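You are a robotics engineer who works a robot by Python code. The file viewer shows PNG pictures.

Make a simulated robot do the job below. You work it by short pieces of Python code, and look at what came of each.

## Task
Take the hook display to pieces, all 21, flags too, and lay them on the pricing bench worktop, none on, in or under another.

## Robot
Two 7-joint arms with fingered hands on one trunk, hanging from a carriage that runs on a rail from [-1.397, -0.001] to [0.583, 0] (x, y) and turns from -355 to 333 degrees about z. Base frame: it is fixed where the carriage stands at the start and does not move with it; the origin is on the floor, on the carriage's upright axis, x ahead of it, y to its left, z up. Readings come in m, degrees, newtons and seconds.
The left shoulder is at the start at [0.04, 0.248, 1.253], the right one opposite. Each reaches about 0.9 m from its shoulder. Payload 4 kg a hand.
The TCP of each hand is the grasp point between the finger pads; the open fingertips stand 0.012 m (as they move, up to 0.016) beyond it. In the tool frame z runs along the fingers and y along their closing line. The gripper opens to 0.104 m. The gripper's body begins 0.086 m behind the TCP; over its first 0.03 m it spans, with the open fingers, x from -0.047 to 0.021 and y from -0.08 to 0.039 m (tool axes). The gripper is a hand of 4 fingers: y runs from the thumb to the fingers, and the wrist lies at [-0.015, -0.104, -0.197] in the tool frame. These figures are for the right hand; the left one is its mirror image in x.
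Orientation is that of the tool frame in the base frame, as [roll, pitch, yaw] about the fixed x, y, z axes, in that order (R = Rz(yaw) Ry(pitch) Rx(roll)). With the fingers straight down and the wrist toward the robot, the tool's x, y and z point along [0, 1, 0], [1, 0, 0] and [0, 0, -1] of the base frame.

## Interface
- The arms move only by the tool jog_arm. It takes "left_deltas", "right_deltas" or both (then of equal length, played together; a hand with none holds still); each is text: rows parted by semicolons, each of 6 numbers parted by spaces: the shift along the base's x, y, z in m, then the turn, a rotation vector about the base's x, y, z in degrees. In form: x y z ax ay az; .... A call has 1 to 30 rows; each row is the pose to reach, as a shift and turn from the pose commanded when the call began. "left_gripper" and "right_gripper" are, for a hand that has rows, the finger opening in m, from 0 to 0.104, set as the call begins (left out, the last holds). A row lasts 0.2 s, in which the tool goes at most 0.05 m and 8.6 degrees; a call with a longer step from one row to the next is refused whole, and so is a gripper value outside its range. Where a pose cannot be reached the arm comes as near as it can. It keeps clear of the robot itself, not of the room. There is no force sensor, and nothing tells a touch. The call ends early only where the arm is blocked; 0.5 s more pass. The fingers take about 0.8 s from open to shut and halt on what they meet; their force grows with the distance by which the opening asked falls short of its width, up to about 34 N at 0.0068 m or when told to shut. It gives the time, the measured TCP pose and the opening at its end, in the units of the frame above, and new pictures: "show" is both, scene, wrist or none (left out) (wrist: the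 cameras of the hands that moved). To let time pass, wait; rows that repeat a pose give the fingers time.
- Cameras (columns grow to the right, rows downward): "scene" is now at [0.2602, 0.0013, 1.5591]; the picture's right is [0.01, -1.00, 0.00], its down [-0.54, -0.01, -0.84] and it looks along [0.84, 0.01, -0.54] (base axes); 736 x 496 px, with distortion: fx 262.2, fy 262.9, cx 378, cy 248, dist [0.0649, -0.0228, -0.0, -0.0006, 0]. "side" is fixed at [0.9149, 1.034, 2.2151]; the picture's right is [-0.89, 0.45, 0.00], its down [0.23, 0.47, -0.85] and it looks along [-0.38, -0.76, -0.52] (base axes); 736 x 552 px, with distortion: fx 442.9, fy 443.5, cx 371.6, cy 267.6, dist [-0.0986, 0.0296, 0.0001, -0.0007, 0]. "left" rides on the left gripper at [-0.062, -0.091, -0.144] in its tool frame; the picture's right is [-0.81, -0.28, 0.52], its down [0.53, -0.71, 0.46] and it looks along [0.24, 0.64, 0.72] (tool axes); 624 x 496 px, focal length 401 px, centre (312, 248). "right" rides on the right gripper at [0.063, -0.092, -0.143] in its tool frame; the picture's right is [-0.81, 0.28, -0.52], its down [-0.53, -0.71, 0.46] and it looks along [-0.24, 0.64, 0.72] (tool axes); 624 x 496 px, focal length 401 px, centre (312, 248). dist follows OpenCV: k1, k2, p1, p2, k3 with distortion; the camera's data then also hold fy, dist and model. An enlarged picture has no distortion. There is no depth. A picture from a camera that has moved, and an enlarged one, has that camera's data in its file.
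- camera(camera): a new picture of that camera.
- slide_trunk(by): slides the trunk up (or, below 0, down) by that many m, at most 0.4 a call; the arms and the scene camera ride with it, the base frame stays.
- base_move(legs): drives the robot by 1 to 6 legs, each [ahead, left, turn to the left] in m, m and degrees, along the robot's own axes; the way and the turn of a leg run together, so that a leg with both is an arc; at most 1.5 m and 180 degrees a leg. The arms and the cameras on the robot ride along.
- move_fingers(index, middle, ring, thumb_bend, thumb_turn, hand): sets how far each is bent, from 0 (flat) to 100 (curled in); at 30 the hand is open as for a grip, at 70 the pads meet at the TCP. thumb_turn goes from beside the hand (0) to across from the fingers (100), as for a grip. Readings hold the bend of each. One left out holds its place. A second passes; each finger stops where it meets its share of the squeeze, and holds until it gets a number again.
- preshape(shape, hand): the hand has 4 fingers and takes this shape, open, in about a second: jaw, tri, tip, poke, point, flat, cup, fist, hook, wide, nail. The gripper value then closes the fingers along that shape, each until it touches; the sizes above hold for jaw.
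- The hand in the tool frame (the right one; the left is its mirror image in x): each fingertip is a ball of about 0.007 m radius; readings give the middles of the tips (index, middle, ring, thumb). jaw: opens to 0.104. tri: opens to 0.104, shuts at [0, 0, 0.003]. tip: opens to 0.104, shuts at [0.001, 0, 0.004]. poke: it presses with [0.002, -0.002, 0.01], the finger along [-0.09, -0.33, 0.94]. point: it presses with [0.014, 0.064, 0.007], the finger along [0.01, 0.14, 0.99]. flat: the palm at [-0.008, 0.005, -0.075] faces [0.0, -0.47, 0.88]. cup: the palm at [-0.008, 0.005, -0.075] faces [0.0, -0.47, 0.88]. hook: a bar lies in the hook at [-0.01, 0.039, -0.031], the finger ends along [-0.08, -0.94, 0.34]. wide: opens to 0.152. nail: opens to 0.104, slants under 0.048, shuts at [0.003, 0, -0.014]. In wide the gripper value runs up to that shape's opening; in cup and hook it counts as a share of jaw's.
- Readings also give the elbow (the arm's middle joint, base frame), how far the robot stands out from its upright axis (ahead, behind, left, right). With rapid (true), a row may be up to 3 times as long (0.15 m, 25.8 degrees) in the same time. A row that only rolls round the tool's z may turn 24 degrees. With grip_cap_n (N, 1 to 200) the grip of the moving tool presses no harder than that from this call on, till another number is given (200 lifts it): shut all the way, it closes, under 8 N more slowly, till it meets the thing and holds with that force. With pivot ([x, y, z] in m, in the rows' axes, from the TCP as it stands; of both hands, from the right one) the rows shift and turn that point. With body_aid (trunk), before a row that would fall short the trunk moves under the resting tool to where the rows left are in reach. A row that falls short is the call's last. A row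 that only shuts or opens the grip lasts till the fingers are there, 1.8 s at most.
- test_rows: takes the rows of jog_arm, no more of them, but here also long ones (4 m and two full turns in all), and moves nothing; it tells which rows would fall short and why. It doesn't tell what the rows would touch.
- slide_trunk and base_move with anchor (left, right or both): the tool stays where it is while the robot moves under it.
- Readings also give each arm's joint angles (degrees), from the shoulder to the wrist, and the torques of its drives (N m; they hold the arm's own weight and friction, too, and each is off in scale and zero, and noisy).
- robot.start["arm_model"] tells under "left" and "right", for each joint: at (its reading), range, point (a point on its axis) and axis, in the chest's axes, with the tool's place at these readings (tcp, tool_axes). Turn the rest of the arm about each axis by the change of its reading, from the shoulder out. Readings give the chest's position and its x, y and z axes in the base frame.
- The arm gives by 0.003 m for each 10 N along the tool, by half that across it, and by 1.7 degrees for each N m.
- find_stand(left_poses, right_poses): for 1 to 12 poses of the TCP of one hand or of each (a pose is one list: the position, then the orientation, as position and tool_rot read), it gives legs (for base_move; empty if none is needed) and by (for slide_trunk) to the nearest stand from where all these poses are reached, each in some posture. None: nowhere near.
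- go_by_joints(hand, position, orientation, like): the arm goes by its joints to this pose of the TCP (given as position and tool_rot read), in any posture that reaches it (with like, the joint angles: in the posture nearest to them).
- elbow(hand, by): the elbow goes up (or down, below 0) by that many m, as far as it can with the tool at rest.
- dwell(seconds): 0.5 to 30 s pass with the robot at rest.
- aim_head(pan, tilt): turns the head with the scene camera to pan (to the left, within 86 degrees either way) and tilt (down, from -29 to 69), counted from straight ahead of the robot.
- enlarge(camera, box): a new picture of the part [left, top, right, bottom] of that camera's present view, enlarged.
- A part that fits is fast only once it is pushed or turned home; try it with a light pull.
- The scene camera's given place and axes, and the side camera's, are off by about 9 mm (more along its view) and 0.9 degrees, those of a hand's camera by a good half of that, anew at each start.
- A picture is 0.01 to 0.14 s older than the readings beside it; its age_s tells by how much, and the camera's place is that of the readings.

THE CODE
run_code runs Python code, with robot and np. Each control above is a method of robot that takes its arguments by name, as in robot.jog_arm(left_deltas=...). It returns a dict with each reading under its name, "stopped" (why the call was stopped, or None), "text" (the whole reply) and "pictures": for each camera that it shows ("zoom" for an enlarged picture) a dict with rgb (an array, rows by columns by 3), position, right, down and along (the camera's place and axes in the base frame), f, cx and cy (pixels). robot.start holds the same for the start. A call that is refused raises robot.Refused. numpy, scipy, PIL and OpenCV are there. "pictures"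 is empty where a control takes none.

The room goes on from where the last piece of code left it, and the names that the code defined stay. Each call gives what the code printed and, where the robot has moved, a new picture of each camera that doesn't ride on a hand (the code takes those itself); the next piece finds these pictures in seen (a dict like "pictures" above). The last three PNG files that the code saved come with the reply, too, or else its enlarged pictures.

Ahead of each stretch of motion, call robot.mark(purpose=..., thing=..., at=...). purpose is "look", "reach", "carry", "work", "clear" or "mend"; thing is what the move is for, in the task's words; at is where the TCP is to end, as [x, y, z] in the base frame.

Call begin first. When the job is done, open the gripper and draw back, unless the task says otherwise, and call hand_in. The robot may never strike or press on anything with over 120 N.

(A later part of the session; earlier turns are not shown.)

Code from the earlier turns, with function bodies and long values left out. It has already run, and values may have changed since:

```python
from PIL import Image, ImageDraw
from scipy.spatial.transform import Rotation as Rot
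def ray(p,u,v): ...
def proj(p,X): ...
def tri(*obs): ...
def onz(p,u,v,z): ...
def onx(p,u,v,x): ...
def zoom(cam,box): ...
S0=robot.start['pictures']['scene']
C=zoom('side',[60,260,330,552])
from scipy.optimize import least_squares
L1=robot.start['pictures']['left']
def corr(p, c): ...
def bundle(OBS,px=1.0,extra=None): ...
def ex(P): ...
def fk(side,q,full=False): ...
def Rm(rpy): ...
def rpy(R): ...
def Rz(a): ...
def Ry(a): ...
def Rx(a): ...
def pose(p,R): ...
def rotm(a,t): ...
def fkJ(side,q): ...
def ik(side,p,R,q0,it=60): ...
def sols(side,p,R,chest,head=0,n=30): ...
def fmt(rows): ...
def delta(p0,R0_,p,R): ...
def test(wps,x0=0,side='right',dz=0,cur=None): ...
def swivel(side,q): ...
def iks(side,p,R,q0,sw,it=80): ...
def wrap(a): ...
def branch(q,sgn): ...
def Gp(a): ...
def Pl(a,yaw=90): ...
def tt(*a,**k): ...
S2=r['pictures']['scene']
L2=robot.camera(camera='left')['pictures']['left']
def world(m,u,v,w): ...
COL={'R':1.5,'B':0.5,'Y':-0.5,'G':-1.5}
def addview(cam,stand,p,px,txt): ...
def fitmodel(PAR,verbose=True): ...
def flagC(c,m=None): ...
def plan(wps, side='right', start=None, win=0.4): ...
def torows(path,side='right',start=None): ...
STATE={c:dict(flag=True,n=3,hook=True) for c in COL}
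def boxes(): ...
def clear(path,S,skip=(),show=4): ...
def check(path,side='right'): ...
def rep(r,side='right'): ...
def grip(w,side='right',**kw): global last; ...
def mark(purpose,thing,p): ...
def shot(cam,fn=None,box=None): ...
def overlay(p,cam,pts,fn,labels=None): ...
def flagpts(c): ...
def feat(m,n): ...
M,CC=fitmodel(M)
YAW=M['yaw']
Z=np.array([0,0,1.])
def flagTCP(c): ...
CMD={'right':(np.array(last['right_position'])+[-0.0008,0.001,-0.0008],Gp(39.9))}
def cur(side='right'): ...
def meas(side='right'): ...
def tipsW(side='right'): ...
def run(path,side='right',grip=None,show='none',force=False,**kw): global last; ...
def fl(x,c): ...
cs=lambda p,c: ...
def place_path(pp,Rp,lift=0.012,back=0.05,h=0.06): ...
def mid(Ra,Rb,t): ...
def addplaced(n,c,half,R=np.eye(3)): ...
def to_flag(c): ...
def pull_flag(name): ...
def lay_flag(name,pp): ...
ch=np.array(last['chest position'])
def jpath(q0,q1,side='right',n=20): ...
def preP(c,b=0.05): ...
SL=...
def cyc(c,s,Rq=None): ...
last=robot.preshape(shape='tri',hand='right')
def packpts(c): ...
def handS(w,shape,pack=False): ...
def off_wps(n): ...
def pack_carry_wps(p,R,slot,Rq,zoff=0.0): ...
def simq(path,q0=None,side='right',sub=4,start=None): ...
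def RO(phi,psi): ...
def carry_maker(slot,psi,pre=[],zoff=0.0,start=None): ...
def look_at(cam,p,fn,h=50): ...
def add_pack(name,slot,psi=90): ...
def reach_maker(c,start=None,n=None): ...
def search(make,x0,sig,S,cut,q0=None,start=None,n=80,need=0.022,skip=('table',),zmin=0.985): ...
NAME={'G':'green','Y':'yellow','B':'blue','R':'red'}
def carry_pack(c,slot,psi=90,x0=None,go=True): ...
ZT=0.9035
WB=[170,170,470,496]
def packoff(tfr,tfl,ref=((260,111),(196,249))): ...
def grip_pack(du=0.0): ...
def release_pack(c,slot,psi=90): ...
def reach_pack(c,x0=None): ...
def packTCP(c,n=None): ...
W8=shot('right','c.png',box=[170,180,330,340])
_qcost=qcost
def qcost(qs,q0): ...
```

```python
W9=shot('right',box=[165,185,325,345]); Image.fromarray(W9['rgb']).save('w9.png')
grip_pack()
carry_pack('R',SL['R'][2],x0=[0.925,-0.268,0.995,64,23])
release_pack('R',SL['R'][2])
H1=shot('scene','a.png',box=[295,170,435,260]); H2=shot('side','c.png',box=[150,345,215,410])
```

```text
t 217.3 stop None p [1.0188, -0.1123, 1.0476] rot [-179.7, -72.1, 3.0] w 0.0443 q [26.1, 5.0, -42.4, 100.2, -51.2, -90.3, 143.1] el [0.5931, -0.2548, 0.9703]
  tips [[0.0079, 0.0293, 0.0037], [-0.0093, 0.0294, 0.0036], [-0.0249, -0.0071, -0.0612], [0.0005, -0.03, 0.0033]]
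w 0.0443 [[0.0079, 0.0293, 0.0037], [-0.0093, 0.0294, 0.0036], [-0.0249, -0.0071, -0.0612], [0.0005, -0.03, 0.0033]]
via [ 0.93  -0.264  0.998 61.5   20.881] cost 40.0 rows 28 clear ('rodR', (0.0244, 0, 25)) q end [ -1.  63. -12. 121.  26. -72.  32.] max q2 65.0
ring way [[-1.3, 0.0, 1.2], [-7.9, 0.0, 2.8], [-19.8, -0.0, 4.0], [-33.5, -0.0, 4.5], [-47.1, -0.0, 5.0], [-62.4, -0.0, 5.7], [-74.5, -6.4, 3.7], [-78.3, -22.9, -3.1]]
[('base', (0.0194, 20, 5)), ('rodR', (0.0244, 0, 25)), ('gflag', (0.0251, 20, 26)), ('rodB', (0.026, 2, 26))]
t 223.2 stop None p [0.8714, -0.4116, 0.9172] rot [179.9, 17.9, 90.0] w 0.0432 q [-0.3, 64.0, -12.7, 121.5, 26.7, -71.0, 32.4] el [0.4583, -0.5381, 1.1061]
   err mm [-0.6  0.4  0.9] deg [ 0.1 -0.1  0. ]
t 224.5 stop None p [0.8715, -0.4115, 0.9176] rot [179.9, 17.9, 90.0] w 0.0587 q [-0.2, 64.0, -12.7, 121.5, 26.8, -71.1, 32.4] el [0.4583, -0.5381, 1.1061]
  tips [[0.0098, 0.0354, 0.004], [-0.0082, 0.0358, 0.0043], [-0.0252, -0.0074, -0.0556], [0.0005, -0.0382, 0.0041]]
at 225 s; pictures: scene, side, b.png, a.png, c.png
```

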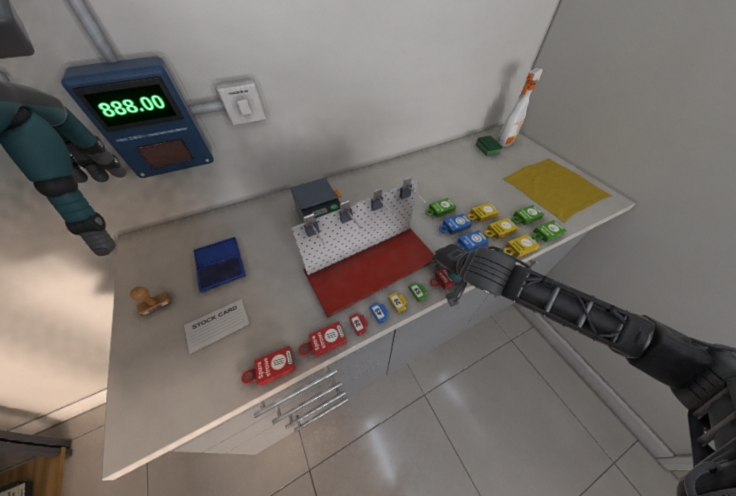

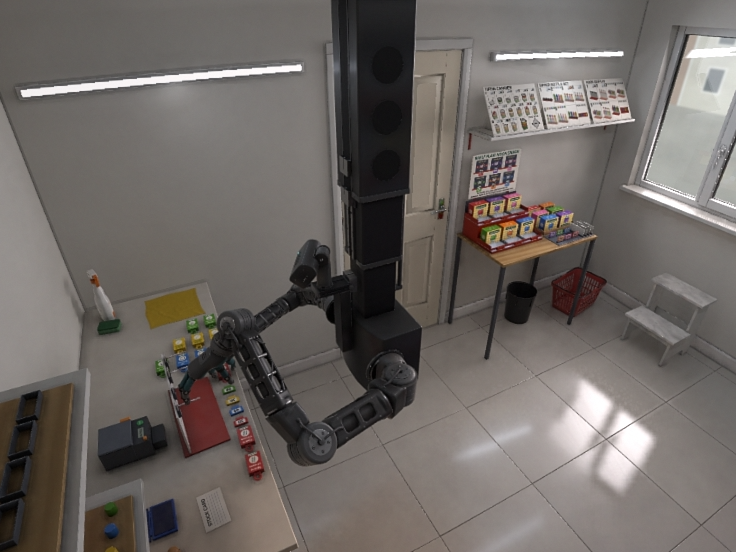

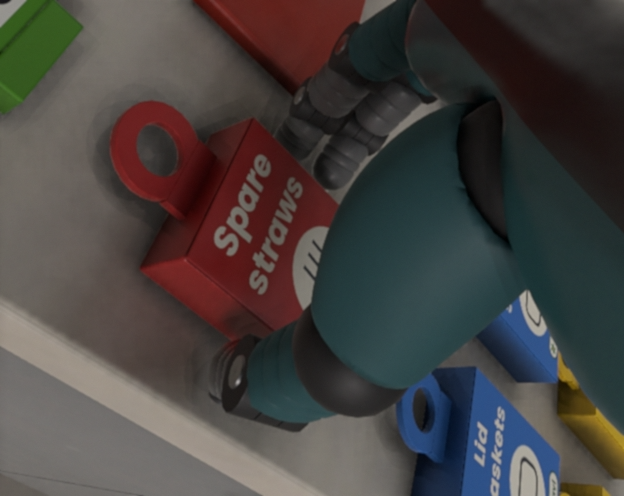

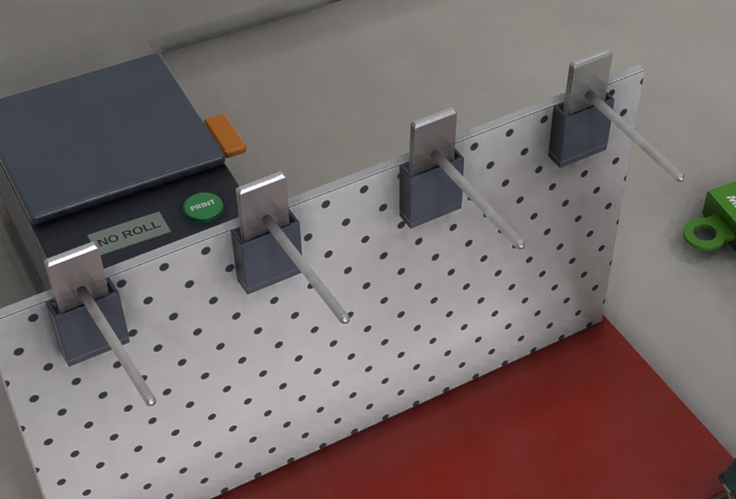

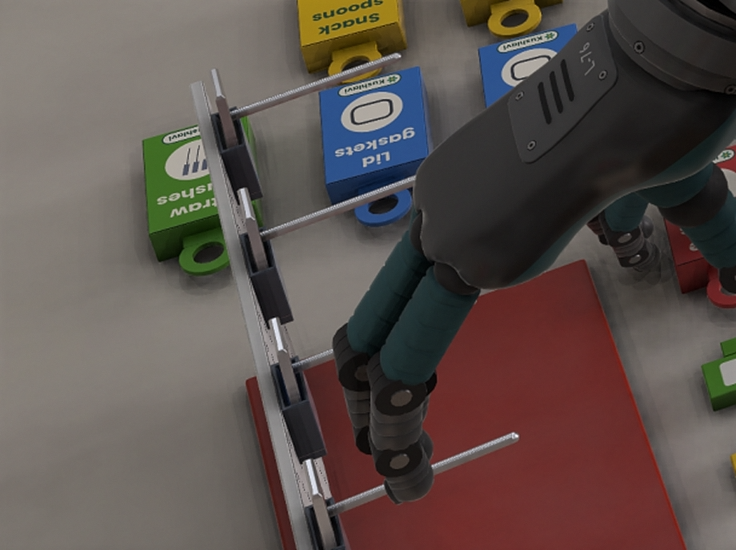

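```python
def loc(X): return Rz(M['yaw']).T@(np.array(X)-[M['ox'],M['oy'],0])
def onu(p,cam,u_,v_,u0):
    o,d=ray(cs(p,cam),u_,v_); o2=loc(o); d2=Rz(M['yaw']).T@d; return o2+d2*(u0-o2[0])/d2[0]
for n,uv in dict(RL=(47,264),RR=(100,248),BL=(238,188),BR=(285,175),YL=(413,124),YR=(456,112),GL=(573,64),GR=(612,54),rR=(83,291),rB=(267,220),rY=(436,155),rG=(590,95)).items(): print(n,onu(H1,'scene',*uv,-0.0088))
for n,a,b in [('tipR',(152,401),(516,436)),('tipG',(681,177),(398,56)),('G TR',(612,54),(217,69)),('G TL',(573,64),(223,97)),('R TR',(100,248),(313,460)),('R TL',(47,264),(321,494)),('B TR',(285,175),(278,318)),('B TL',(238,188),(284,347))]:
    X,e=tri((cs(H1,'scene'),*a),(cs(H2,'side'),*b)); print(n,loc(X),e)
X,e=tri((cs(H1,'scene'),612,54),(cs(H2,'side'),217,69),(cs(W8,'right'),46,130)); print(loc(X),e)
X,e=tri((cs(H1,'scene'),681,177),(cs(H2,'side'),398,56),(cs(W8,'right'),474,95)); print(loc(X),e)
for uv in [(68,363),(129,337),(57,318)]: print('sock',onu(H1,'scene',*uv,-0.011))
Image.fromarray(W9['rgb']).save('a.png')
```

```text
RL [-0.0088  0.1399  1.1218]
RR [-0.0088  0.1175  1.1198]
BL [-0.0088  0.0547  1.1241]
BR [-0.0088  0.0327  1.1216]
YL [-0.0088 -0.0309  1.1233]
YR [-0.0088 -0.0533  1.1209]
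GL [-0.0088 -0.1169  1.1233]
GR [-0.0088 -0.1395  1.1206]
rR [-0.0088  0.1286  1.1002]
rB [-0.0088  0.0431  1.1003]
rY [-0.0088 -0.0433  1.1002]
rG [-0.0088 -0.1295  1.1005]
tipR [-0.081   0.1288  1.1048] [0.0002, 0.0002]
tipG [-0.0799 -0.1292  1.1043] [0.0003, 0.0003]
G TR [-0.0081 -0.1402  1.1202] [0.0003, 0.0003]
G TL [-0.0079 -0.1176  1.1223] [0.0002, 0.0002]
R TR [-0.0091  0.1176  1.1201] [0.0, 0.0]
R TL [-0.0093  0.1399  1.1225] [0.0003, 0.0003]
B TR [-0.0087  0.0327  1.1215] [0.0001, 0.0001]
B TL [-0.0088  0.0546  1.1244] [0.0003, 0.0003]
[-0.0083 -0.1392  1.121 ] [0.0007, 0.0003, 0.0005]
[-0.0797 -0.1287  1.1043] [0.0005, 0.0006, 0.0009]
sock [-0.011   0.1431  1.065 ]
sock [-0.011   0.1146  1.0658]
sock [-0.011   0.1424  1.0932]
at 225 s; pictures: a.png
```

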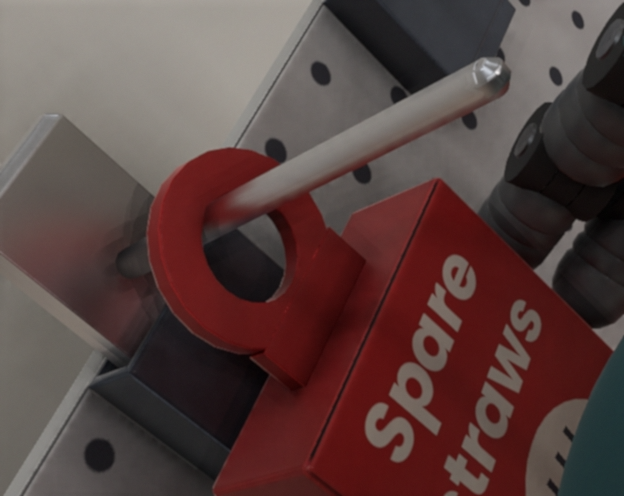

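```python
b=onx(cs(S0,'scene'),308,146,1.433); print('low shelf back corner',b,'front corner',onz(cs(C,'side'),277,401,b[2]))
b2=onx(cs(S0,'scene'),294,36,1.433); print('up shelf back corner',b2,'front corner',onz(cs(C,'side'),181,198,b2[2]))
print('L1 back',onx(cs(L1,'left'),112,8,1.433),'L1 front',onz(cs(L1,'left'),104,112,b[2]))
print('scanner',tri((cs(S2,'scene'),64,83),(cs(L2,'left'),152,78)),tri((cs(S2,'scene'),213,160),(cs(L2,'left'),340,121)))
print(last['left_position'],last['left_elbow'],last['stands out'])
GH=Rz(YAW)@Pl(-45,90); PH=Ry(-6.8)@Pl(45,90)
def hookTCP(c): return world(M,-0.0072,COL[c]*M['s'],1.1137)-GH[:,2]*0.0035
HS={'G':(1.10,-0.785),'Y':(1.17,-0.715),'B':(1.255,-0.625),'R':(1.16,-0.635)}
for dx in (0.15,0.18):
    ch2=ch+[dx,0,0]
    for c in 'GYBR':
        s=''
        for P_,R_ in ((hookTCP(c),GH),(np.array([*HS[c],ZT+.014]),PH)):
            for sw in (35,65):
                q,ok,pts=iks('right',P_-ch2,R_,[40,40,-30,90,40,-70,0],sw); s+=' %s %s'%(ok,branch(q,-1).round(0).astype(int))
            s+=' |'
        print(dx,c,s)
```

```text
low shelf back corner [1.433  0.2996 1.3175] front corner [1.1174 0.2968 1.3175]
up shelf back corner [1.433  0.3009 1.6682] front corner [1.114  0.3126 1.6682]
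L1 back [1.433  0.2999 1.3106] L1 front [0.968  0.2744 1.3175]
scanner (array([1.4601, 0.231 , 1.2781]), [0.0008, 0.0008]) (array([1.3417, 0.0409, 1.1138]), [0.0039, 0.0039])
[0.9335, 0.0943, 1.3291] [0.739, 0.3522, 1.2872] [0.619, 0.094, 0.434, 0.619]
0.15 G  True [ 17  46  17 102  85 -85  21] True [  8  69   6 102 106 -63  19] | True [ 17  42  16  65  16 -38 -34] True [ 15  59  -7  65  21 -33  -8] |
0.15 Y  True [ 17  42  10 113  78 -82  32] True [ 14  67  -2 113  96 -58  33] | True [ 27  39   3  63   4 -41 -20] True [ 32  55 -26  62  12 -39   3] |
0.15 B  True [ 20  38   0 121  69 -79  43] True [ 26  64 -19 121  83 -55  49] | True [ 42  32 -14  51  -7 -42  -6] True [ 51  44 -46  51   7 -42  12] |
0.15 R  True [ 25  33 -13 125  58 -78  54] True [ 42  58 -37 125  69 -55  66] | True [ 19  35   2  79  -4 -51 -11] True [ 24  55 -24  79   5 -50  12] |
0.18 G  True [ 10  45  23 108  86 -86  22] True [ -6  69  20 108 106 -63  20] | True [ 10  41  22  72  17 -40 -35] True [  4  59   3  72  21 -34  -9] |
0.18 Y  True [ 11  41  16 119  79 -83  33] True [  1  67  10 119  96 -58  34] | True [ 19  39   9  71   5 -43 -21] True [ 21  57 -17  71  12 -41   3] |
0.18 B  True [ 15  38   4 127  70 -80  44] True [ 16  65  -9 127  82 -55  51] | True [ 34  34  -9  62  -6 -46  -7] True [ 43  48 -40  62   6 -46  13] |
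0.18 R  True [ 21  34 -10 131  58 -79  56] True [ 36  60 -32 131  68 -56  69] | True [ 12  35   7  86  -3 -52 -13] True [ 15  56 -16  86   5 -52  12] |
at 225 s; pictures: none, as the robot has not moved
```

```python
p,R=cur(); tgt=hookTCP('G')-GH[:,2]*0.04+Z*0.04-[0.15,0,0]
path=plan([(p+Z*0.05,R,.15),(tgt,GH,.2)])
print(len(path),check(path),clear(path[3:],handS(.058,'tri')),simq(path)[-1].round(0))
print(clear([(tgt+[d,0,0],GH) for d in np.linspace(0,.15,8)],handS(.104,'tip')))
mark('reach','green hook',hookTCP('G'))
run(path)
last=robot.preshape(shape='tip',hand='right'); rep(last)
pb,Rb=meas(); xb=np.array(last['robot x, y, heading'])
last=robot.base_move(legs=[[0.15,0,0]]); rep(last); print(last['robot x, y, heading'],last['chest position'],last['chest axes'],last['left_position'],last['left_tool_rot'])
pa_,Ra_=meas(); print('moved',delta(pb,Rb,pa_,Ra_))
CMD['right']=(CMD['right'][0]+(pa_-pb),Ra_@Rb.T@CMD['right'][1]); ch=np.array(last['chest position'])
W10=shot('right','r.png')
```

```text
12 ok [('rodG', (0.0454, 3, 6)), ('R1', (0.0652, 0, 4)), ('base', (0.0786, 0, 4)), ('table', (0.0832, 0, 4))] [ 23.  61.  10.  97.  98. -81.  23.]
[('plateG', (0.0496, 4, 4)), ('rodG', (0.0707, 1, 4)), ('board', (0.0821, 5, 4)), ('sockG', (0.0832, 4, 4))]
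t 227.4 stop None p [0.9091, -0.3977, 1.1842] rot [-179.9, -45.1, 93.3] w 0.0584 q [23.5, 60.2, 10.0, 96.8, 97.9, -81.8, 23.1] el [0.5177, -0.5348, 1.1195]
   err mm [-1.4  0.8 -0.3] deg [0.1 0.1 0. ]
t 228.3 stop None p [0.9092, -0.3979, 1.1842] rot [-179.9, -45.0, 93.5] w 0.0938 q [23.5, 60.2, 10.0, 96.8, 97.9, -81.8, 23.1] el [0.5177, -0.5348, 1.1195]
t 230.0 stop None p [1.0578, -0.3981, 1.1852] rot [179.9, -45.0, 93.6] w 0.1 q [23.5, 60.2, 10.0, 96.8, 97.9, -81.8, 23.1] el [0.6674, -0.5329, 1.1219]
[0.5333, -0.0009, 0.0] [0.5376, 0.0002, 1.2529] [[1.0, -0.0016, 0.0003], [0.0016, 1.0, -0.0002], [-0.0003, 0.0002, 1.0]] [1.0815, 0.0959, 1.3297] [-180.0, 0.0, 89.8]
moved [ 0.1486 -0.0002  0.001   0.0088 -0.1411 -0.0414]
at 230 s; pictures: scene, side, r.png
```

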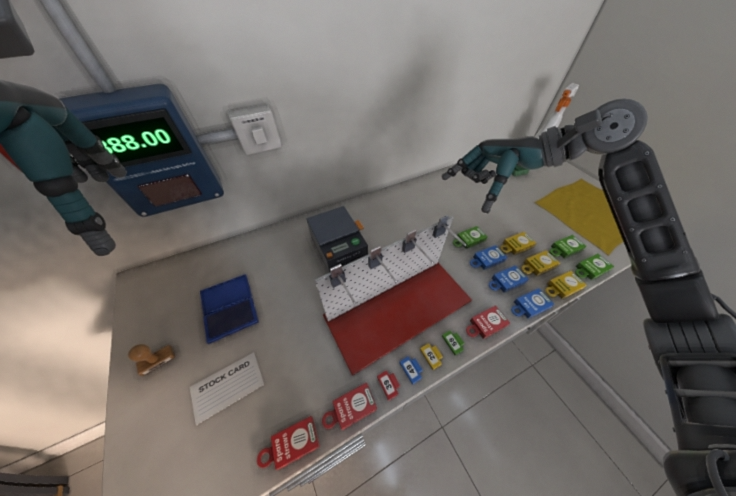

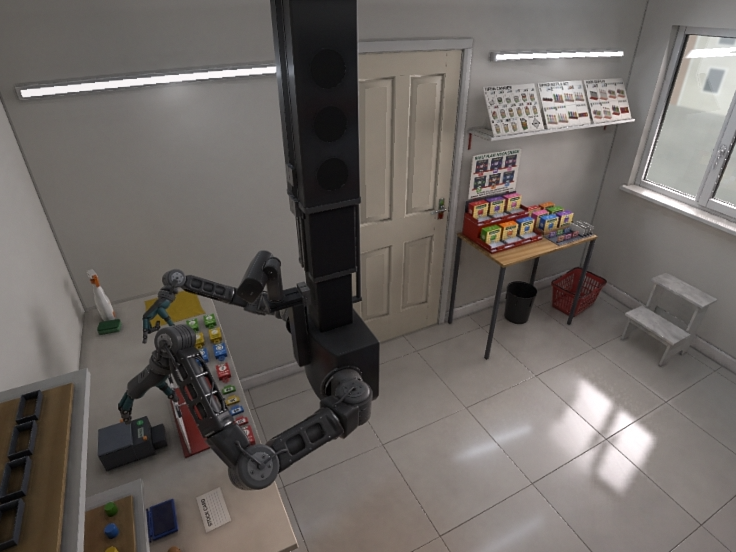

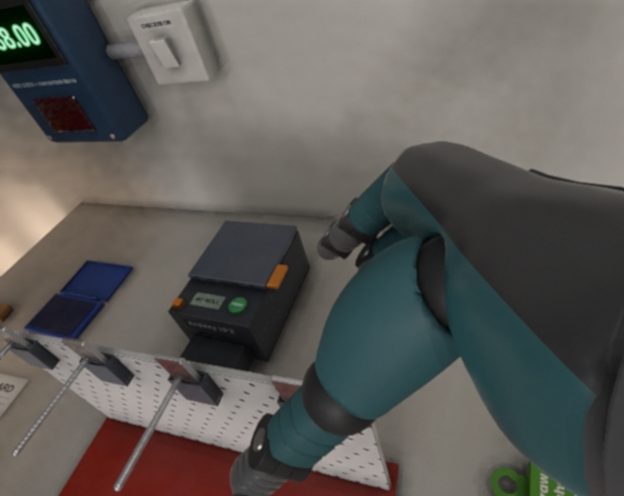

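```python
def hookpts(c):
    v=COL[c]*M['s']; return [world(M,-0.0085,v+.0112,1.1222),world(M,-0.0085,v-.0112,1.1222),world(M,-0.0805,v,1.1044),world(M,-0.0088,v,1.1003),world(M,-.011,v+.0142,1.0652),world(M,-.011,v-.0142,1.0652)]
allp=sum([hookpts(c) for c in 'RBYG'],[])+[feat(M,n) for n in('base.FL','base.FR','board.TL','board.TR','board.BR','board.BL')]
H3=shot('scene',box=[310,205,480,380]); overlay(H3,'scene',allp,'a.png')
H4=shot('right',box=[60,310,400,496]); overlay(H4,'right',allp,'b.png')
H5=shot('side',box=[135,305,205,385]); overlay(H5,'side',allp+list(tipsW()[[0,3]]),'c.png')
```

```text
at 230 s; pictures: a.png, b.png, c.png
```

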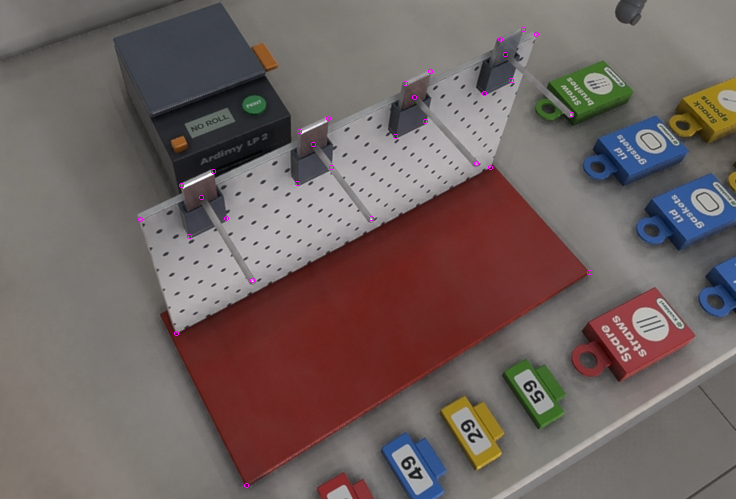

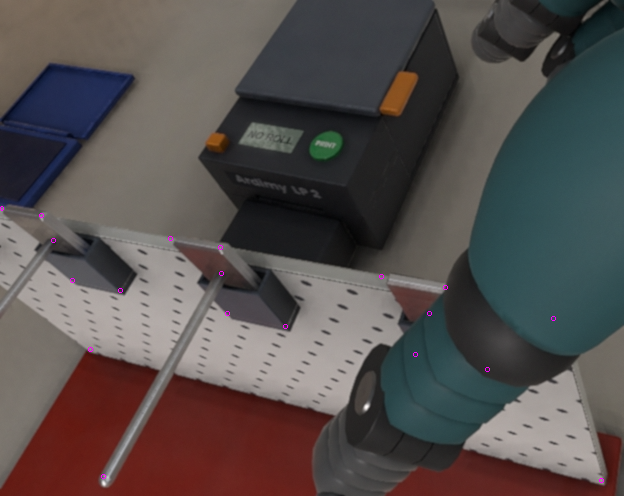

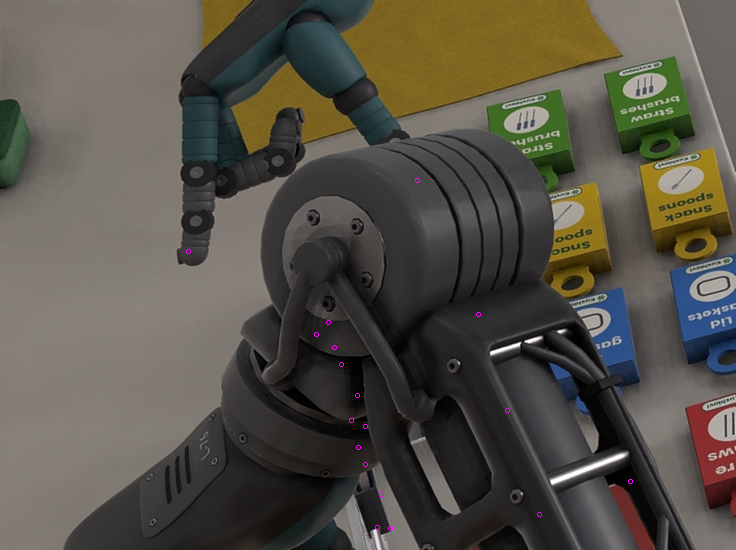

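```python
def hookTCP(c): return world(M,-0.0070,COL[c]*M['s']-0.0005,1.1148)-GH[:,2]*0.0035
pt=hookTCP('G')
path=plan([(pt-GH[:,2]*0.012+Z*0.02,GH,.09),(pt,GH,.05)])
print(len(path),clear(path,handS(.026,'tip'),show=6))
run(path,grip=0.026); print(last['right_fingertips'])
H6=shot('right',box=[200,240,400,440]); overlay(H6,'right',hookpts('G')+list(tipsW()[[0,3]]),'a.png')
H7=shot('scene',box=[410,190,490,270]); overlay(H7,'scene',hookpts('G')+list(tipsW()[[0,3]]),'b.png')
```

```text
8 [('rodG', (0.0006, 7, 0)), ('plateG', (0.0084, 7, 14)), ('board', (0.0162, 7, 4)), ('sockG', (0.019, 7, 0)), ('sockY', (0.0664, 7, 4)), ('plateY', (0.0677, 7, 4))]
t 232.1 stop None p [1.0571, -0.3687, 1.1169] rot [179.9, -45.0, 93.6] w 0.0238 q [13.3, 55.3, 11.9, 101.9, 93.4, -76.0, 21.3] el [0.6445, -0.5179, 1.0865]
   err mm [-2.   2.  -0.4] deg [ 0.  -0.1  0.2]
[[0.0003, 0.0189, 0.0041], [-0.0086, -0.0035, -0.0483], [-0.0252, -0.0074, -0.0556], [0.0002, -0.0213, 0.0026]]
at 232 s; pictures: scene, side, a.png, b.png
```

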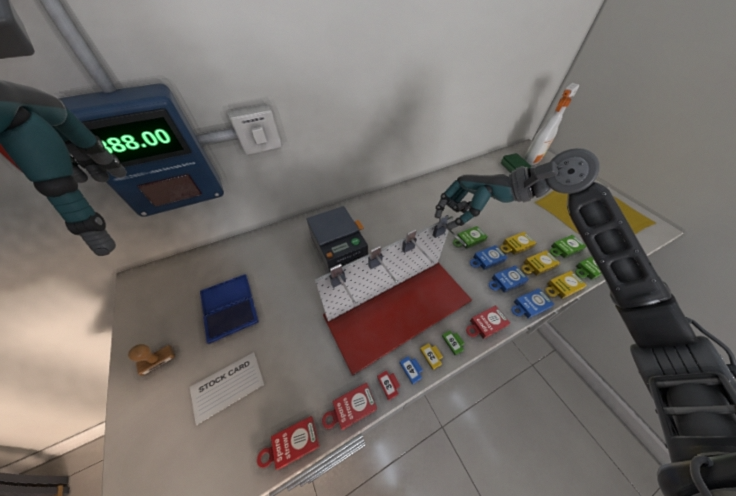

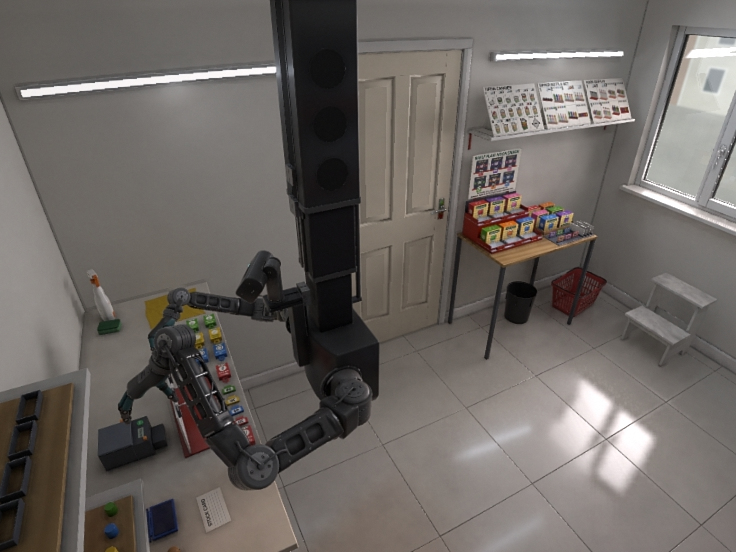

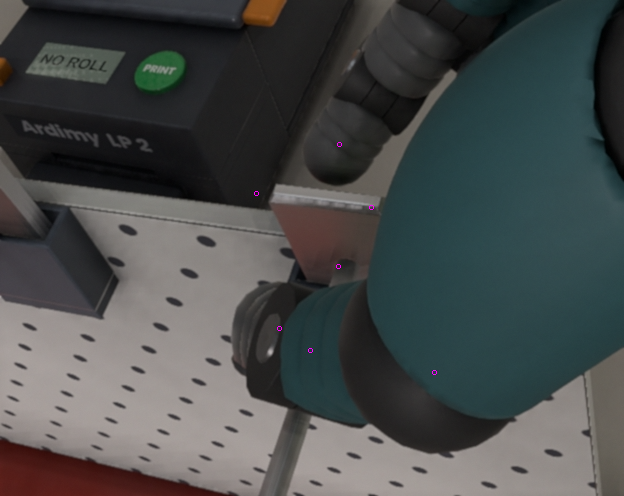

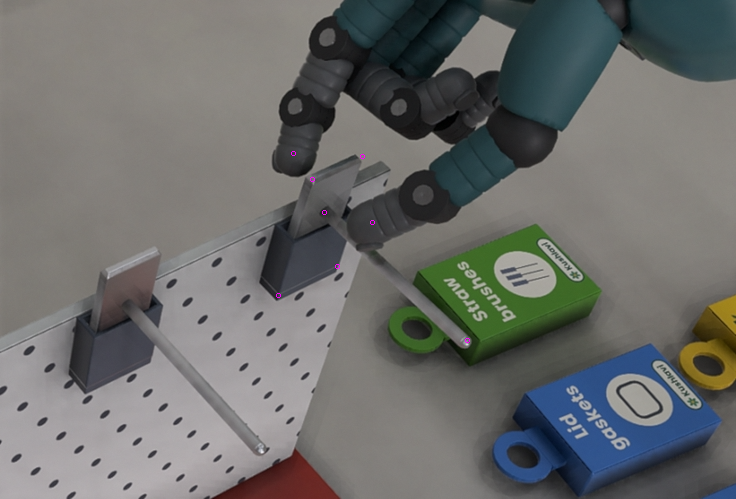

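```python
p,R=cur(); p=p+[0.0015,-0.002,0]
run([(p,R)]*4,grip=0.0,grip_cap_n=15); print(last['right_fingertips'])
H8=shot('scene','a.png',box=[410,190,490,270])
assert last['right_gripper_width']<0.008
mark('work','green hook',p+Z*0.036)
run(plan([(p+Z*0.036,R,0.045)])); print(last['right_fingertips'])
H9=shot('scene','b.png',box=[410,180,490,260]); H10=shot('right','c.png',box=[200,240,456,496])
```

```text
t 233.4 stop None p [1.0596, -0.3709, 1.1162] rot [-179.9, -45.0, 93.5] w 0.0 q [13.8, 55.4, 11.6, 101.3, 93.5, -76.1, 21.0] el [0.6493, -0.52, 1.0874]
   err mm [-1.   1.8 -1.1] deg [-0.   0.1  0.2]
[[0.0016, 0.0101, 0.0053], [-0.0089, -0.0047, -0.0469], [-0.0252, -0.0074, -0.0556], [-0.0003, -0.0072, 0.0026]]
t 234.9 stop None p [1.0594, -0.3716, 1.152] rot [-179.9, -44.9, 93.4] w 0.0019 q [18.6, 57.5, 10.3, 101.1, 94.8, -78.3, 24.0] el [0.6585, -0.5243, 1.1019]
   err mm [-1.2  1.1 -1.3] deg [-0.1  0.1  0.1]
[[0.001, 0.0073, 0.0041], [-0.008, -0.0033, -0.0576], [-0.0247, -0.0035, -0.0656], [0.0001, -0.0056, 0.0026]]
at 235 s; pictures: scene, side, a.png, b.png, c.png
```

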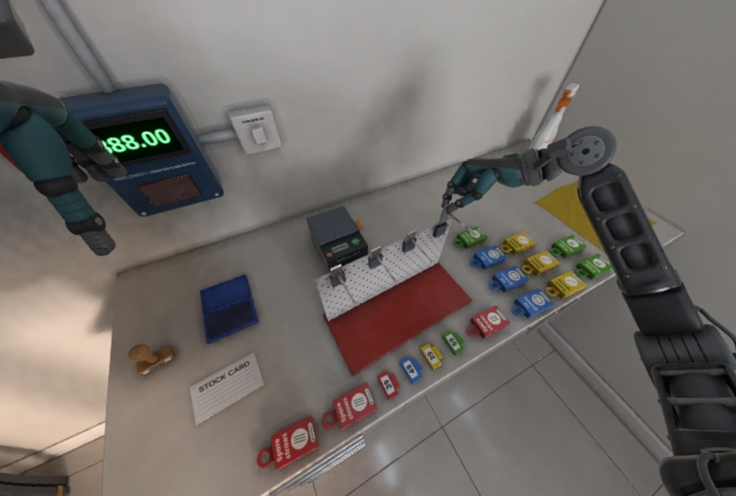

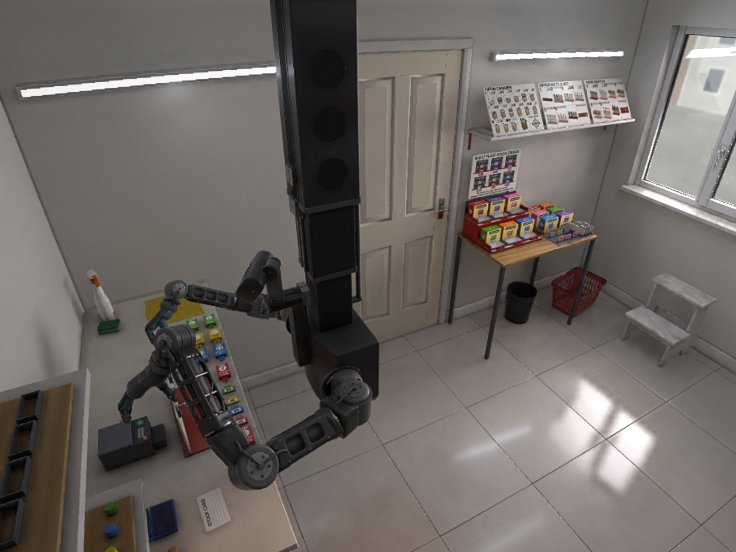

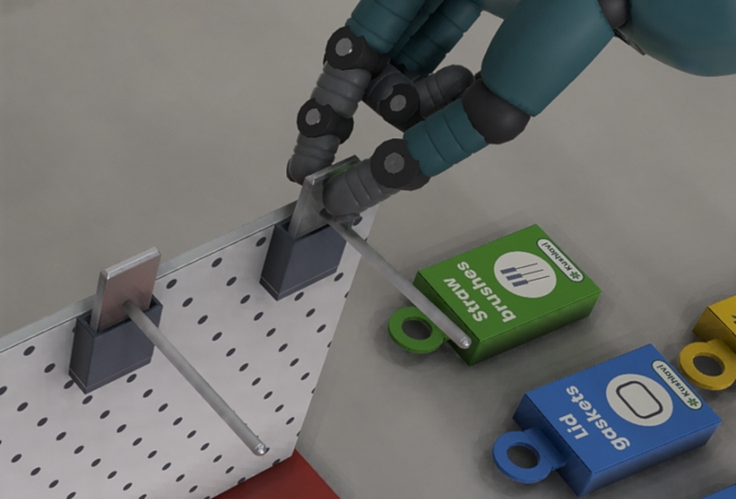

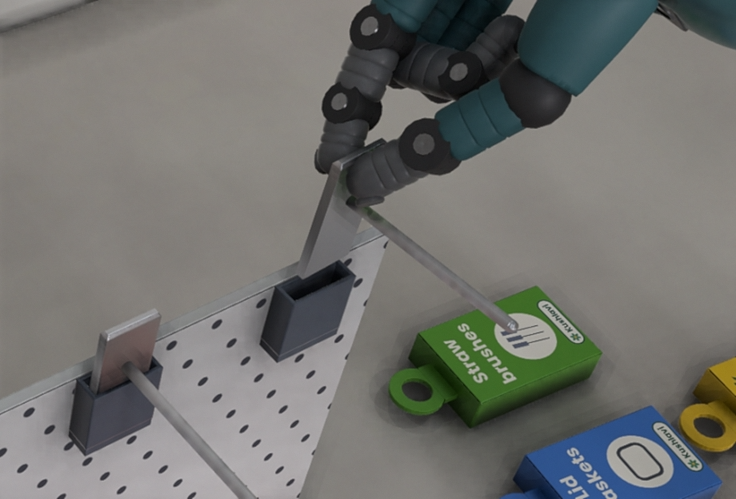

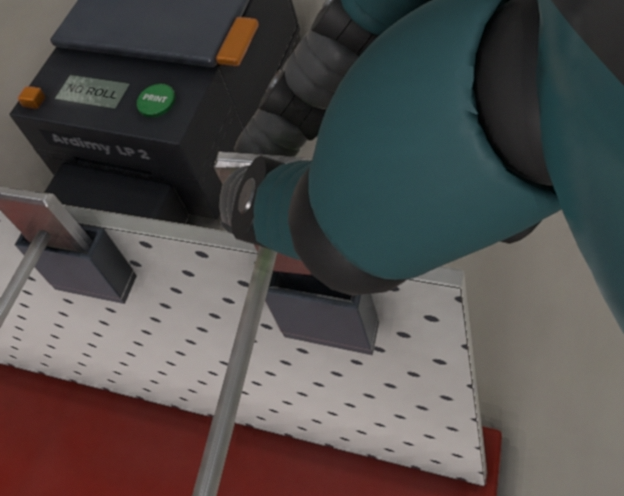

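```python
HP={'TL':(-.0015,.0112,.0072),'TR':(-.0015,-.0112,.0072),'BL':(-.0015,.0112,-.0475),'BR':(-.0015,-.0112,-.0475),'root':(-.0018,0,-.0145),'tip':(-.0735,0,-.0104)}
def hookpose(obs,lines=()):
    p,R=meas(); c0=p+R[:,2]*.0035; Q0=R@GH.T@Rz(YAW)
    def X(x,n): return c0+Q0@(x[:3]+Rot.from_rotvec(x[3:]).as_matrix()@np.array(HP[n]))
    def res(x):
        r=list(x[:3]/[.001,.003,.003])+list(x[3:]/.2)
        for pic,cam,n,uv in obs: r+=list((proj(cs(pic,cam),X(x,n))-uv)/3)
        for pic,cam,uv in lines:
            a,b=proj(cs(pic,cam),[X(x,'root'),X(x,'tip')]); d=(b-a)/np.linalg.norm(b-a); e=np.array(uv)-a; r.append((e[0]*d[1]-e[1]*d[0])/3)
        return np.array(r)
    s=least_squares(res,np.zeros(6)); print('shift mm',(s.x[:3]*1000).round(1),'turn',np.degrees(s.x[3:]).round(1),'res',s.fun[6:].round(1))
    Qt=GH.T@Rz(YAW); return np.array([0,0,.0035])+Qt@s.x[:3], Qt@Rot.from_rotvec(s.x[3:]).as_matrix()
H11=shot('right',box=[200,300,396,496]); Image.fromarray(shot('right')['rgb']).save('r.png')
hp,hR=hookpose([(H9,'scene','TL',(335,166)),(H9,'scene','TR',(386,142)),(H9,'scene','BL',(302,277)),(H9,'scene','root',(354,204)),(H9,'scene','tip',(513,326)),(H10,'right','TL',(218,162))],[(H10,'right',(265,258)),(H10,'right',(207,492))])
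p,R=meas(); pts=[p+R@(hp+hR@np.array(v)) for v in HP.values()]
overlay(H9,'scene',pts,'a.png'); overlay(H10,'right',pts,'b.png')
```

```text
shift mm [ 0.2 -0.2 -0.9] turn [-0.4 -0.7  3.8] res [ 1.3  0.5  0.7 -0.2  0.8  1.4 -1.6 -0.6 -0.5  0.4 -1.1 -1.4 -1.1 -0. ]
at 235 s; pictures: r.png, a.png, b.png
```

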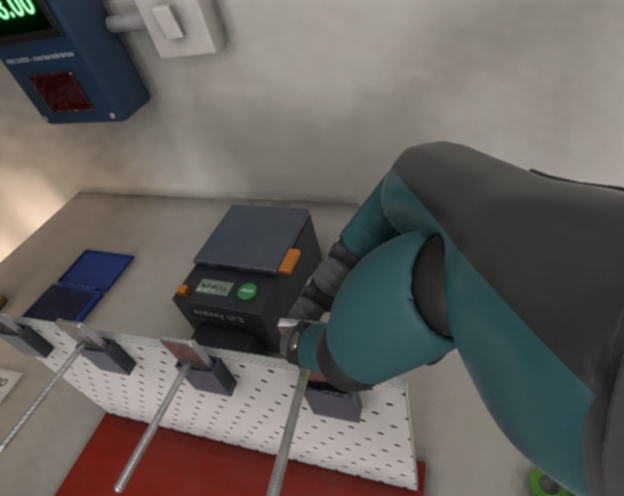

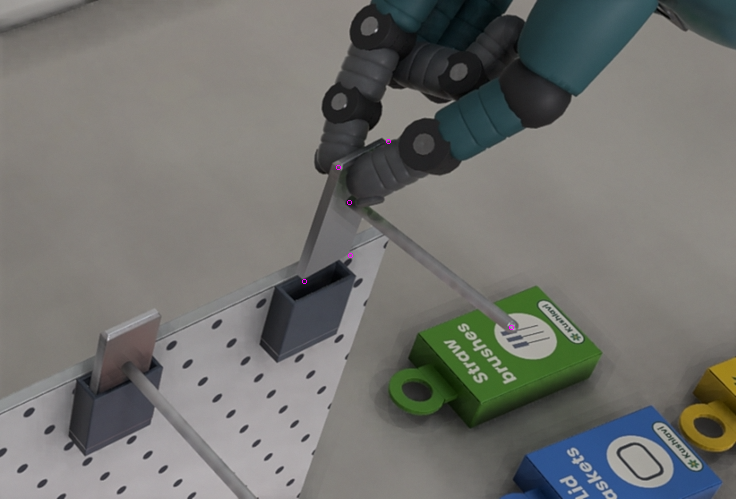

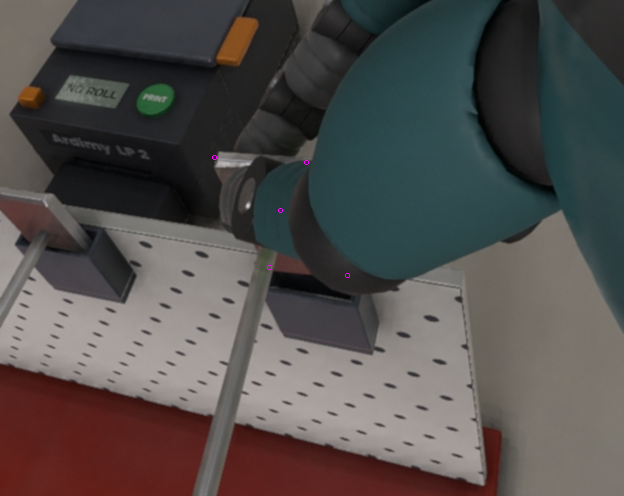

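```python
def hookS(hp,hR):
    S=list(handS(0.003,'tip')); S[13]=(.065,-.097,-.15,.021)
    for v in [(0,.008,-.044),(0,-.008,-.044),(0,.008,.004),(0,-.008,.004),(-.02,0,-.0135),(-.045,0,-.012),(-.072,0,-.0105)]: S.append(tuple(hp+hR@np.array(v))+(.003,))
    return np.array(S)
def hook_place_pose(slot,hp,hR,tilt=5.5,psi=0):
    Rw=Rz(psi)@Ry(-tilt)@Rx(-90); Rt=Rw@hR.T
    low=min((Rw@np.array(v))[2] for v in [(s*.0015,.0112,w) for s in(1,-1) for w in(.0072,-.0475)])
    c=np.array([slot[0],slot[1],ZT-low-0.0003]); return c-Rt@hp,Rt
def hook_carry(c,hp,hR,psi=0,x0=None):
    p,R=cur(); pp,Rt=hook_place_pose(HS[c],hp,hR,psi=psi)
    mk=lambda x:plan([(p+Z*0.012,R,.12),(x[:3],mid(R,Rt,np.clip(x[3],.1,.9)),.22),(pp+Z*.05,Rt,.22),(pp+Z*.012,Rt,.1),(pp,Rt,.04)])
    path,x,qs=search(mk,x0 or [1.08,-0.55,1.12,.4],[.02,.03,.02,.1],hookS(hp,hR),(2,4),need=0.02,n=60)
    print(clear(path,hookS(hp,hR),show=7),check(path)); return path
STATE['G']['hook']=False
path=hook_carry('G',hp,hR); print(path[-1][0],rpy(path[-1][1]))
```

```text
via [ 1.041 -0.476  1.11   0.182] cost 32.2 rows 18 clear ('board', (0.0223, 0, 18)) q end [ 13.  57.  -4.  66.  18. -32.  -7.] max q2 68.0
[('table', (0.0, 17, 18)), ('sockG', (0.0082, 1, 18)), ('board', (0.011, 1, 18)), ('Y3', (0.0166, 17, 13)), ('Y2', (0.0283, 17, 13)), ('B3', (0.0313, 17, 13)), ('B2', (0.0411, 17, 13))] ok
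[ 1.0995 -0.7816  0.9168] [167.065   43.7904  80.24  ]
at 235 s; pictures: scene, side
```

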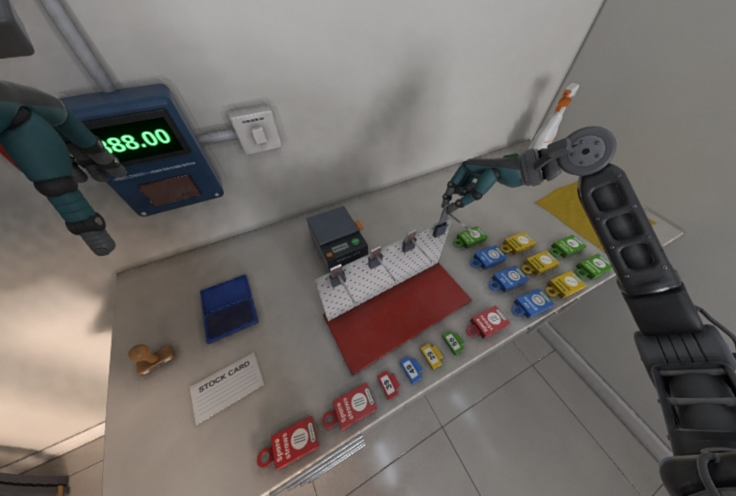

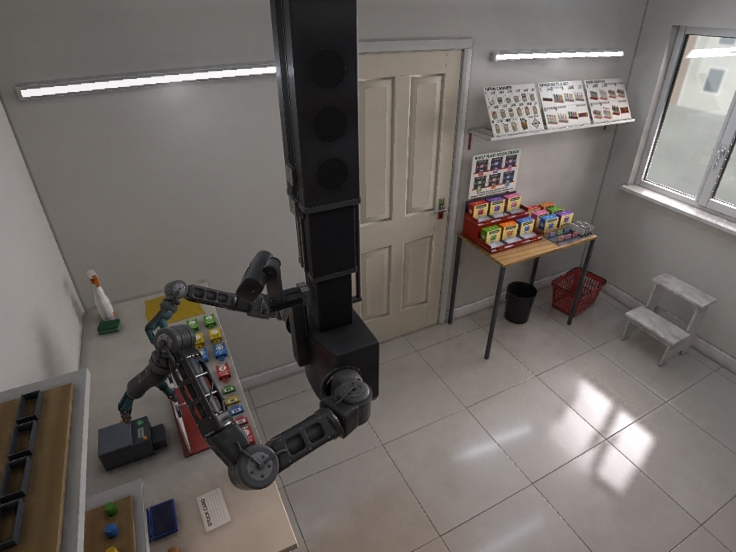

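```python
def hook_carry(c,hp,hR,psi=0,x0=None):
    p,R=cur(); pp,Rt=hook_place_pose(HS[c],hp,hR,psi=psi)
    mk=lambda x:plan([(p+Z*0.022,R,.12),(x[:3],mid(R,Rt,np.clip(x[3],.1,.9)),.22),(pp+Z*.05,Rt,.22),(pp+Z*.012,Rt,.1),(pp,Rt,.04)])
    path,x,qs=search(mk,x0 or [1.06,-0.50,1.14,.25],[.02,.03,.02,.1],hookS(hp,hR),(1,4),need=0.018,n=60)
    print(clear(path,hookS(hp,hR),show=7),check(path)); return path
path=hook_carry('G',hp,hR)
mark('carry','green hook',path[-1][0]); run(path)
H12=look_at('scene',path[-1][0],'a.png',30); H13=look_at('side',path[-1][0],'b.png',25); H14=shot('right','c.png',box=[200,240,456,496])
```

```text
via [ 1.03  -0.502  1.112  0.281] cost 32.8 rows 18 clear ('board', (0.0184, 1, 18)) q end [ 13.  57.  -3.  66.  18. -32.  -8.] max q2 68.0
[('table', (0.0, 17, 18)), ('board', (0.0154, 0, 19)), ('sockG', (0.0157, 0, 18)), ('Y3', (0.0166, 17, 13)), ('Y2', (0.0283, 17, 13)), ('B3', (0.0313, 17, 13)), ('B2', (0.0411, 17, 13))] ok
t 238.9 stop None p [1.0968, -0.7803, 0.9167] rot [167.4, 43.8, 80.3] w 0.0019 q [13.3, 57.0, -3.7, 66.1, 18.2, -32.5, -7.4] el [0.6486, -0.5201, 1.0855]
   err mm [-2.7  1.3 -0.1] deg [ 0.   0.2 -0.2]
at 239 s; pictures: scene, side, a.png, b.png, c.png
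```

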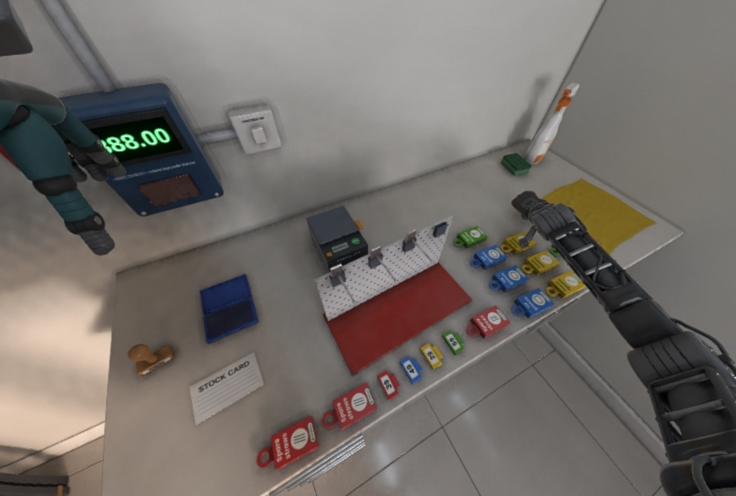

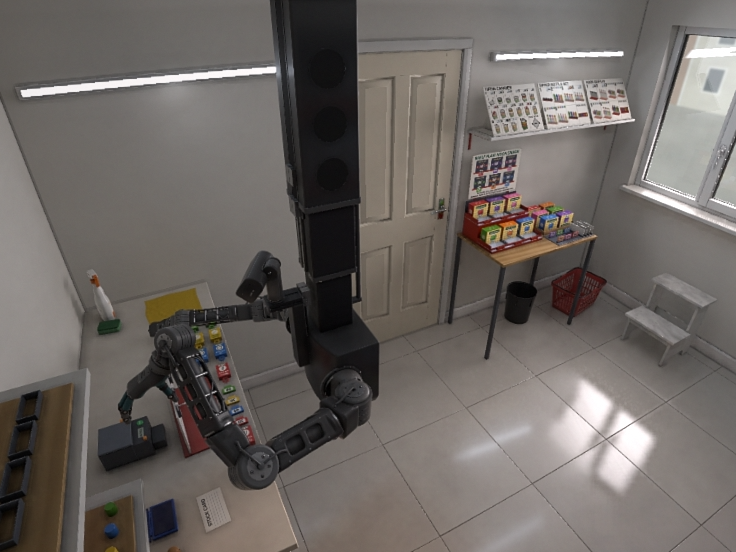

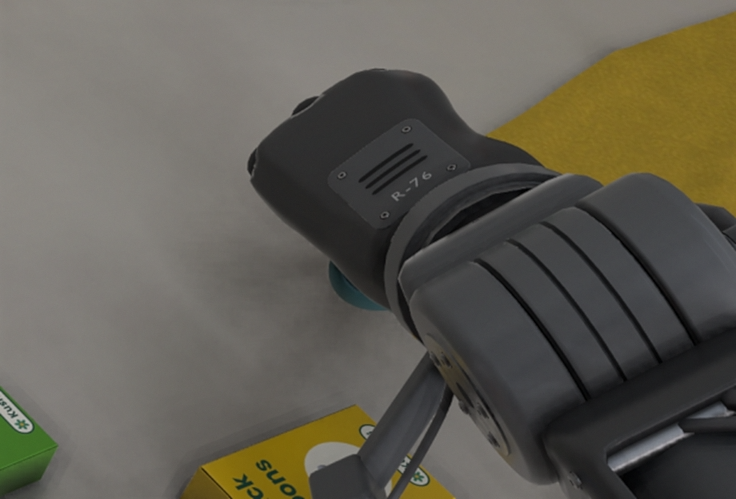

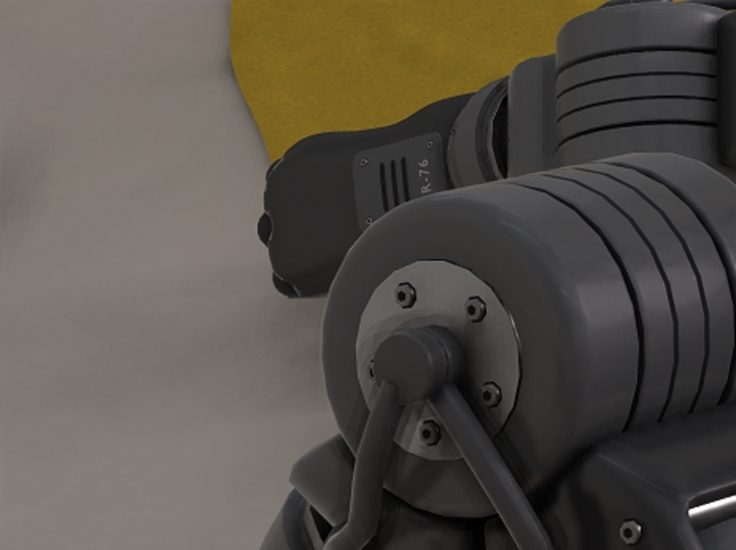

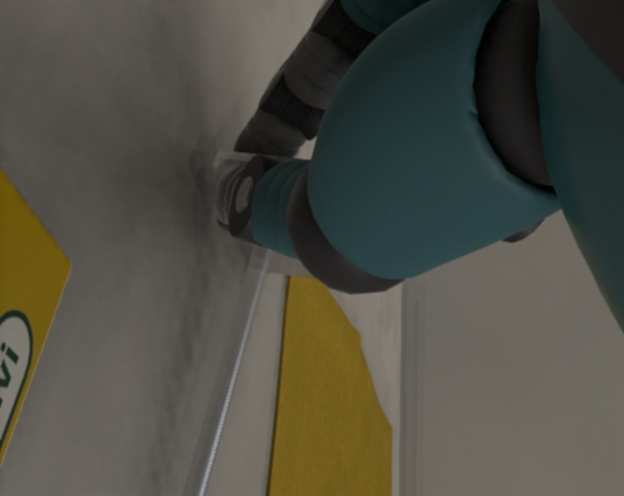

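```python
def add_hook(c,psi=0):
    s=np.array([*HS[c],ZT]); Q=Rz(psi)
    addplaced('plate_'+c,s+Q@[0,-.02,.0112],[.003,.028,.0112],Q); addplaced('rod_'+c,s+Q@[-.037,-.0125,.007],[.037,.005,.007],Q)
def hookTCP(c): return world(M,-0.0055,COL[c]*M['s']-0.0022,1.1150)-GH[:,2]*0.0035
def reach_hook(c,x0=None):
    p,R=cur(); pt=hookTCP(c)
    mk=lambda x:plan([(p+Z*0.045,R,.13),(x[:3],mid(R,GH,np.clip(x[3],.1,.95)),.22),(pt-GH[:,2]*0.03+Z*0.022,GH,.2),(pt-GH[:,2]*0.008+Z*0.01,GH,.1),(pt,GH,.05)])
    path,x,qs=search(mk,x0 or [1.05,-0.52,1.14,.65],[.02,.03,.02,.1],handS(.026,'tip'),(3,5),need=0.022,n=60)
    cl=clear(path[3:],handS(.026,'tip'),show=5); print(cl); assert all(v[0]>0.005 or k=='rod'+c for k,v in cl)
    mark('reach',NAME[c]+' hook',pt); run(path,grip=0.026)
mark('clear','green hook',cur()[0]); grip(0.018); add_hook('G')
shot('right','c.png',box=[200,240,456,496])
reach_hook('Y')
H6=shot('right',box=[200,240,400,440]); overlay(H6,'right',hookpts('Y')+list(tipsW()[[0,3]]),'a.png')
look_at('scene',[*HS['G'],ZT],'b.png',35)
```

```text
t 240.2 stop None p [1.0967, -0.7802, 0.9166] rot [167.4, 43.8, 80.3] w 0.0199 q [13.3, 57.0, -3.7, 66.1, 18.1, -32.6, -7.3] el [0.6486, -0.5201, 1.0855]
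  tips [[0.0001, 0.0163, 0.0041], [-0.0091, -0.0043, -0.0497], [-0.0256, -0.0071, -0.056], [0.0017, -0.0172, 0.0021]]
via [ 1.073 -0.399  1.132  0.822] cost 34.1 rows 19 clear ('board', (0.025, 8, 0)) q end [ 16.  49.   7. 112.  83. -75.  33.] max q2 67.0
[('rodY', (0.0008, 15, 0)), ('plateY', (0.009, 13, 0)), ('board', (0.0169, 15, 4)), ('sockY', (0.0183, 15, 0)), ('sockG', (0.0279, 15, 15))]
t 244.3 stop None p [1.0522, -0.2851, 1.1168] rot [-179.6, -45.3, 93.0] w 0.0276 q [16.0, 47.9, 7.3, 112.6, 82.7, -76.2, 33.0] el [0.6656, -0.4913, 1.0541]
   err mm [-3.5  1.4 -0.7] deg [ 0.3  0.3 -0. ]
at 244 s; pictures: scene, side, c.png, a.png, b.png
```

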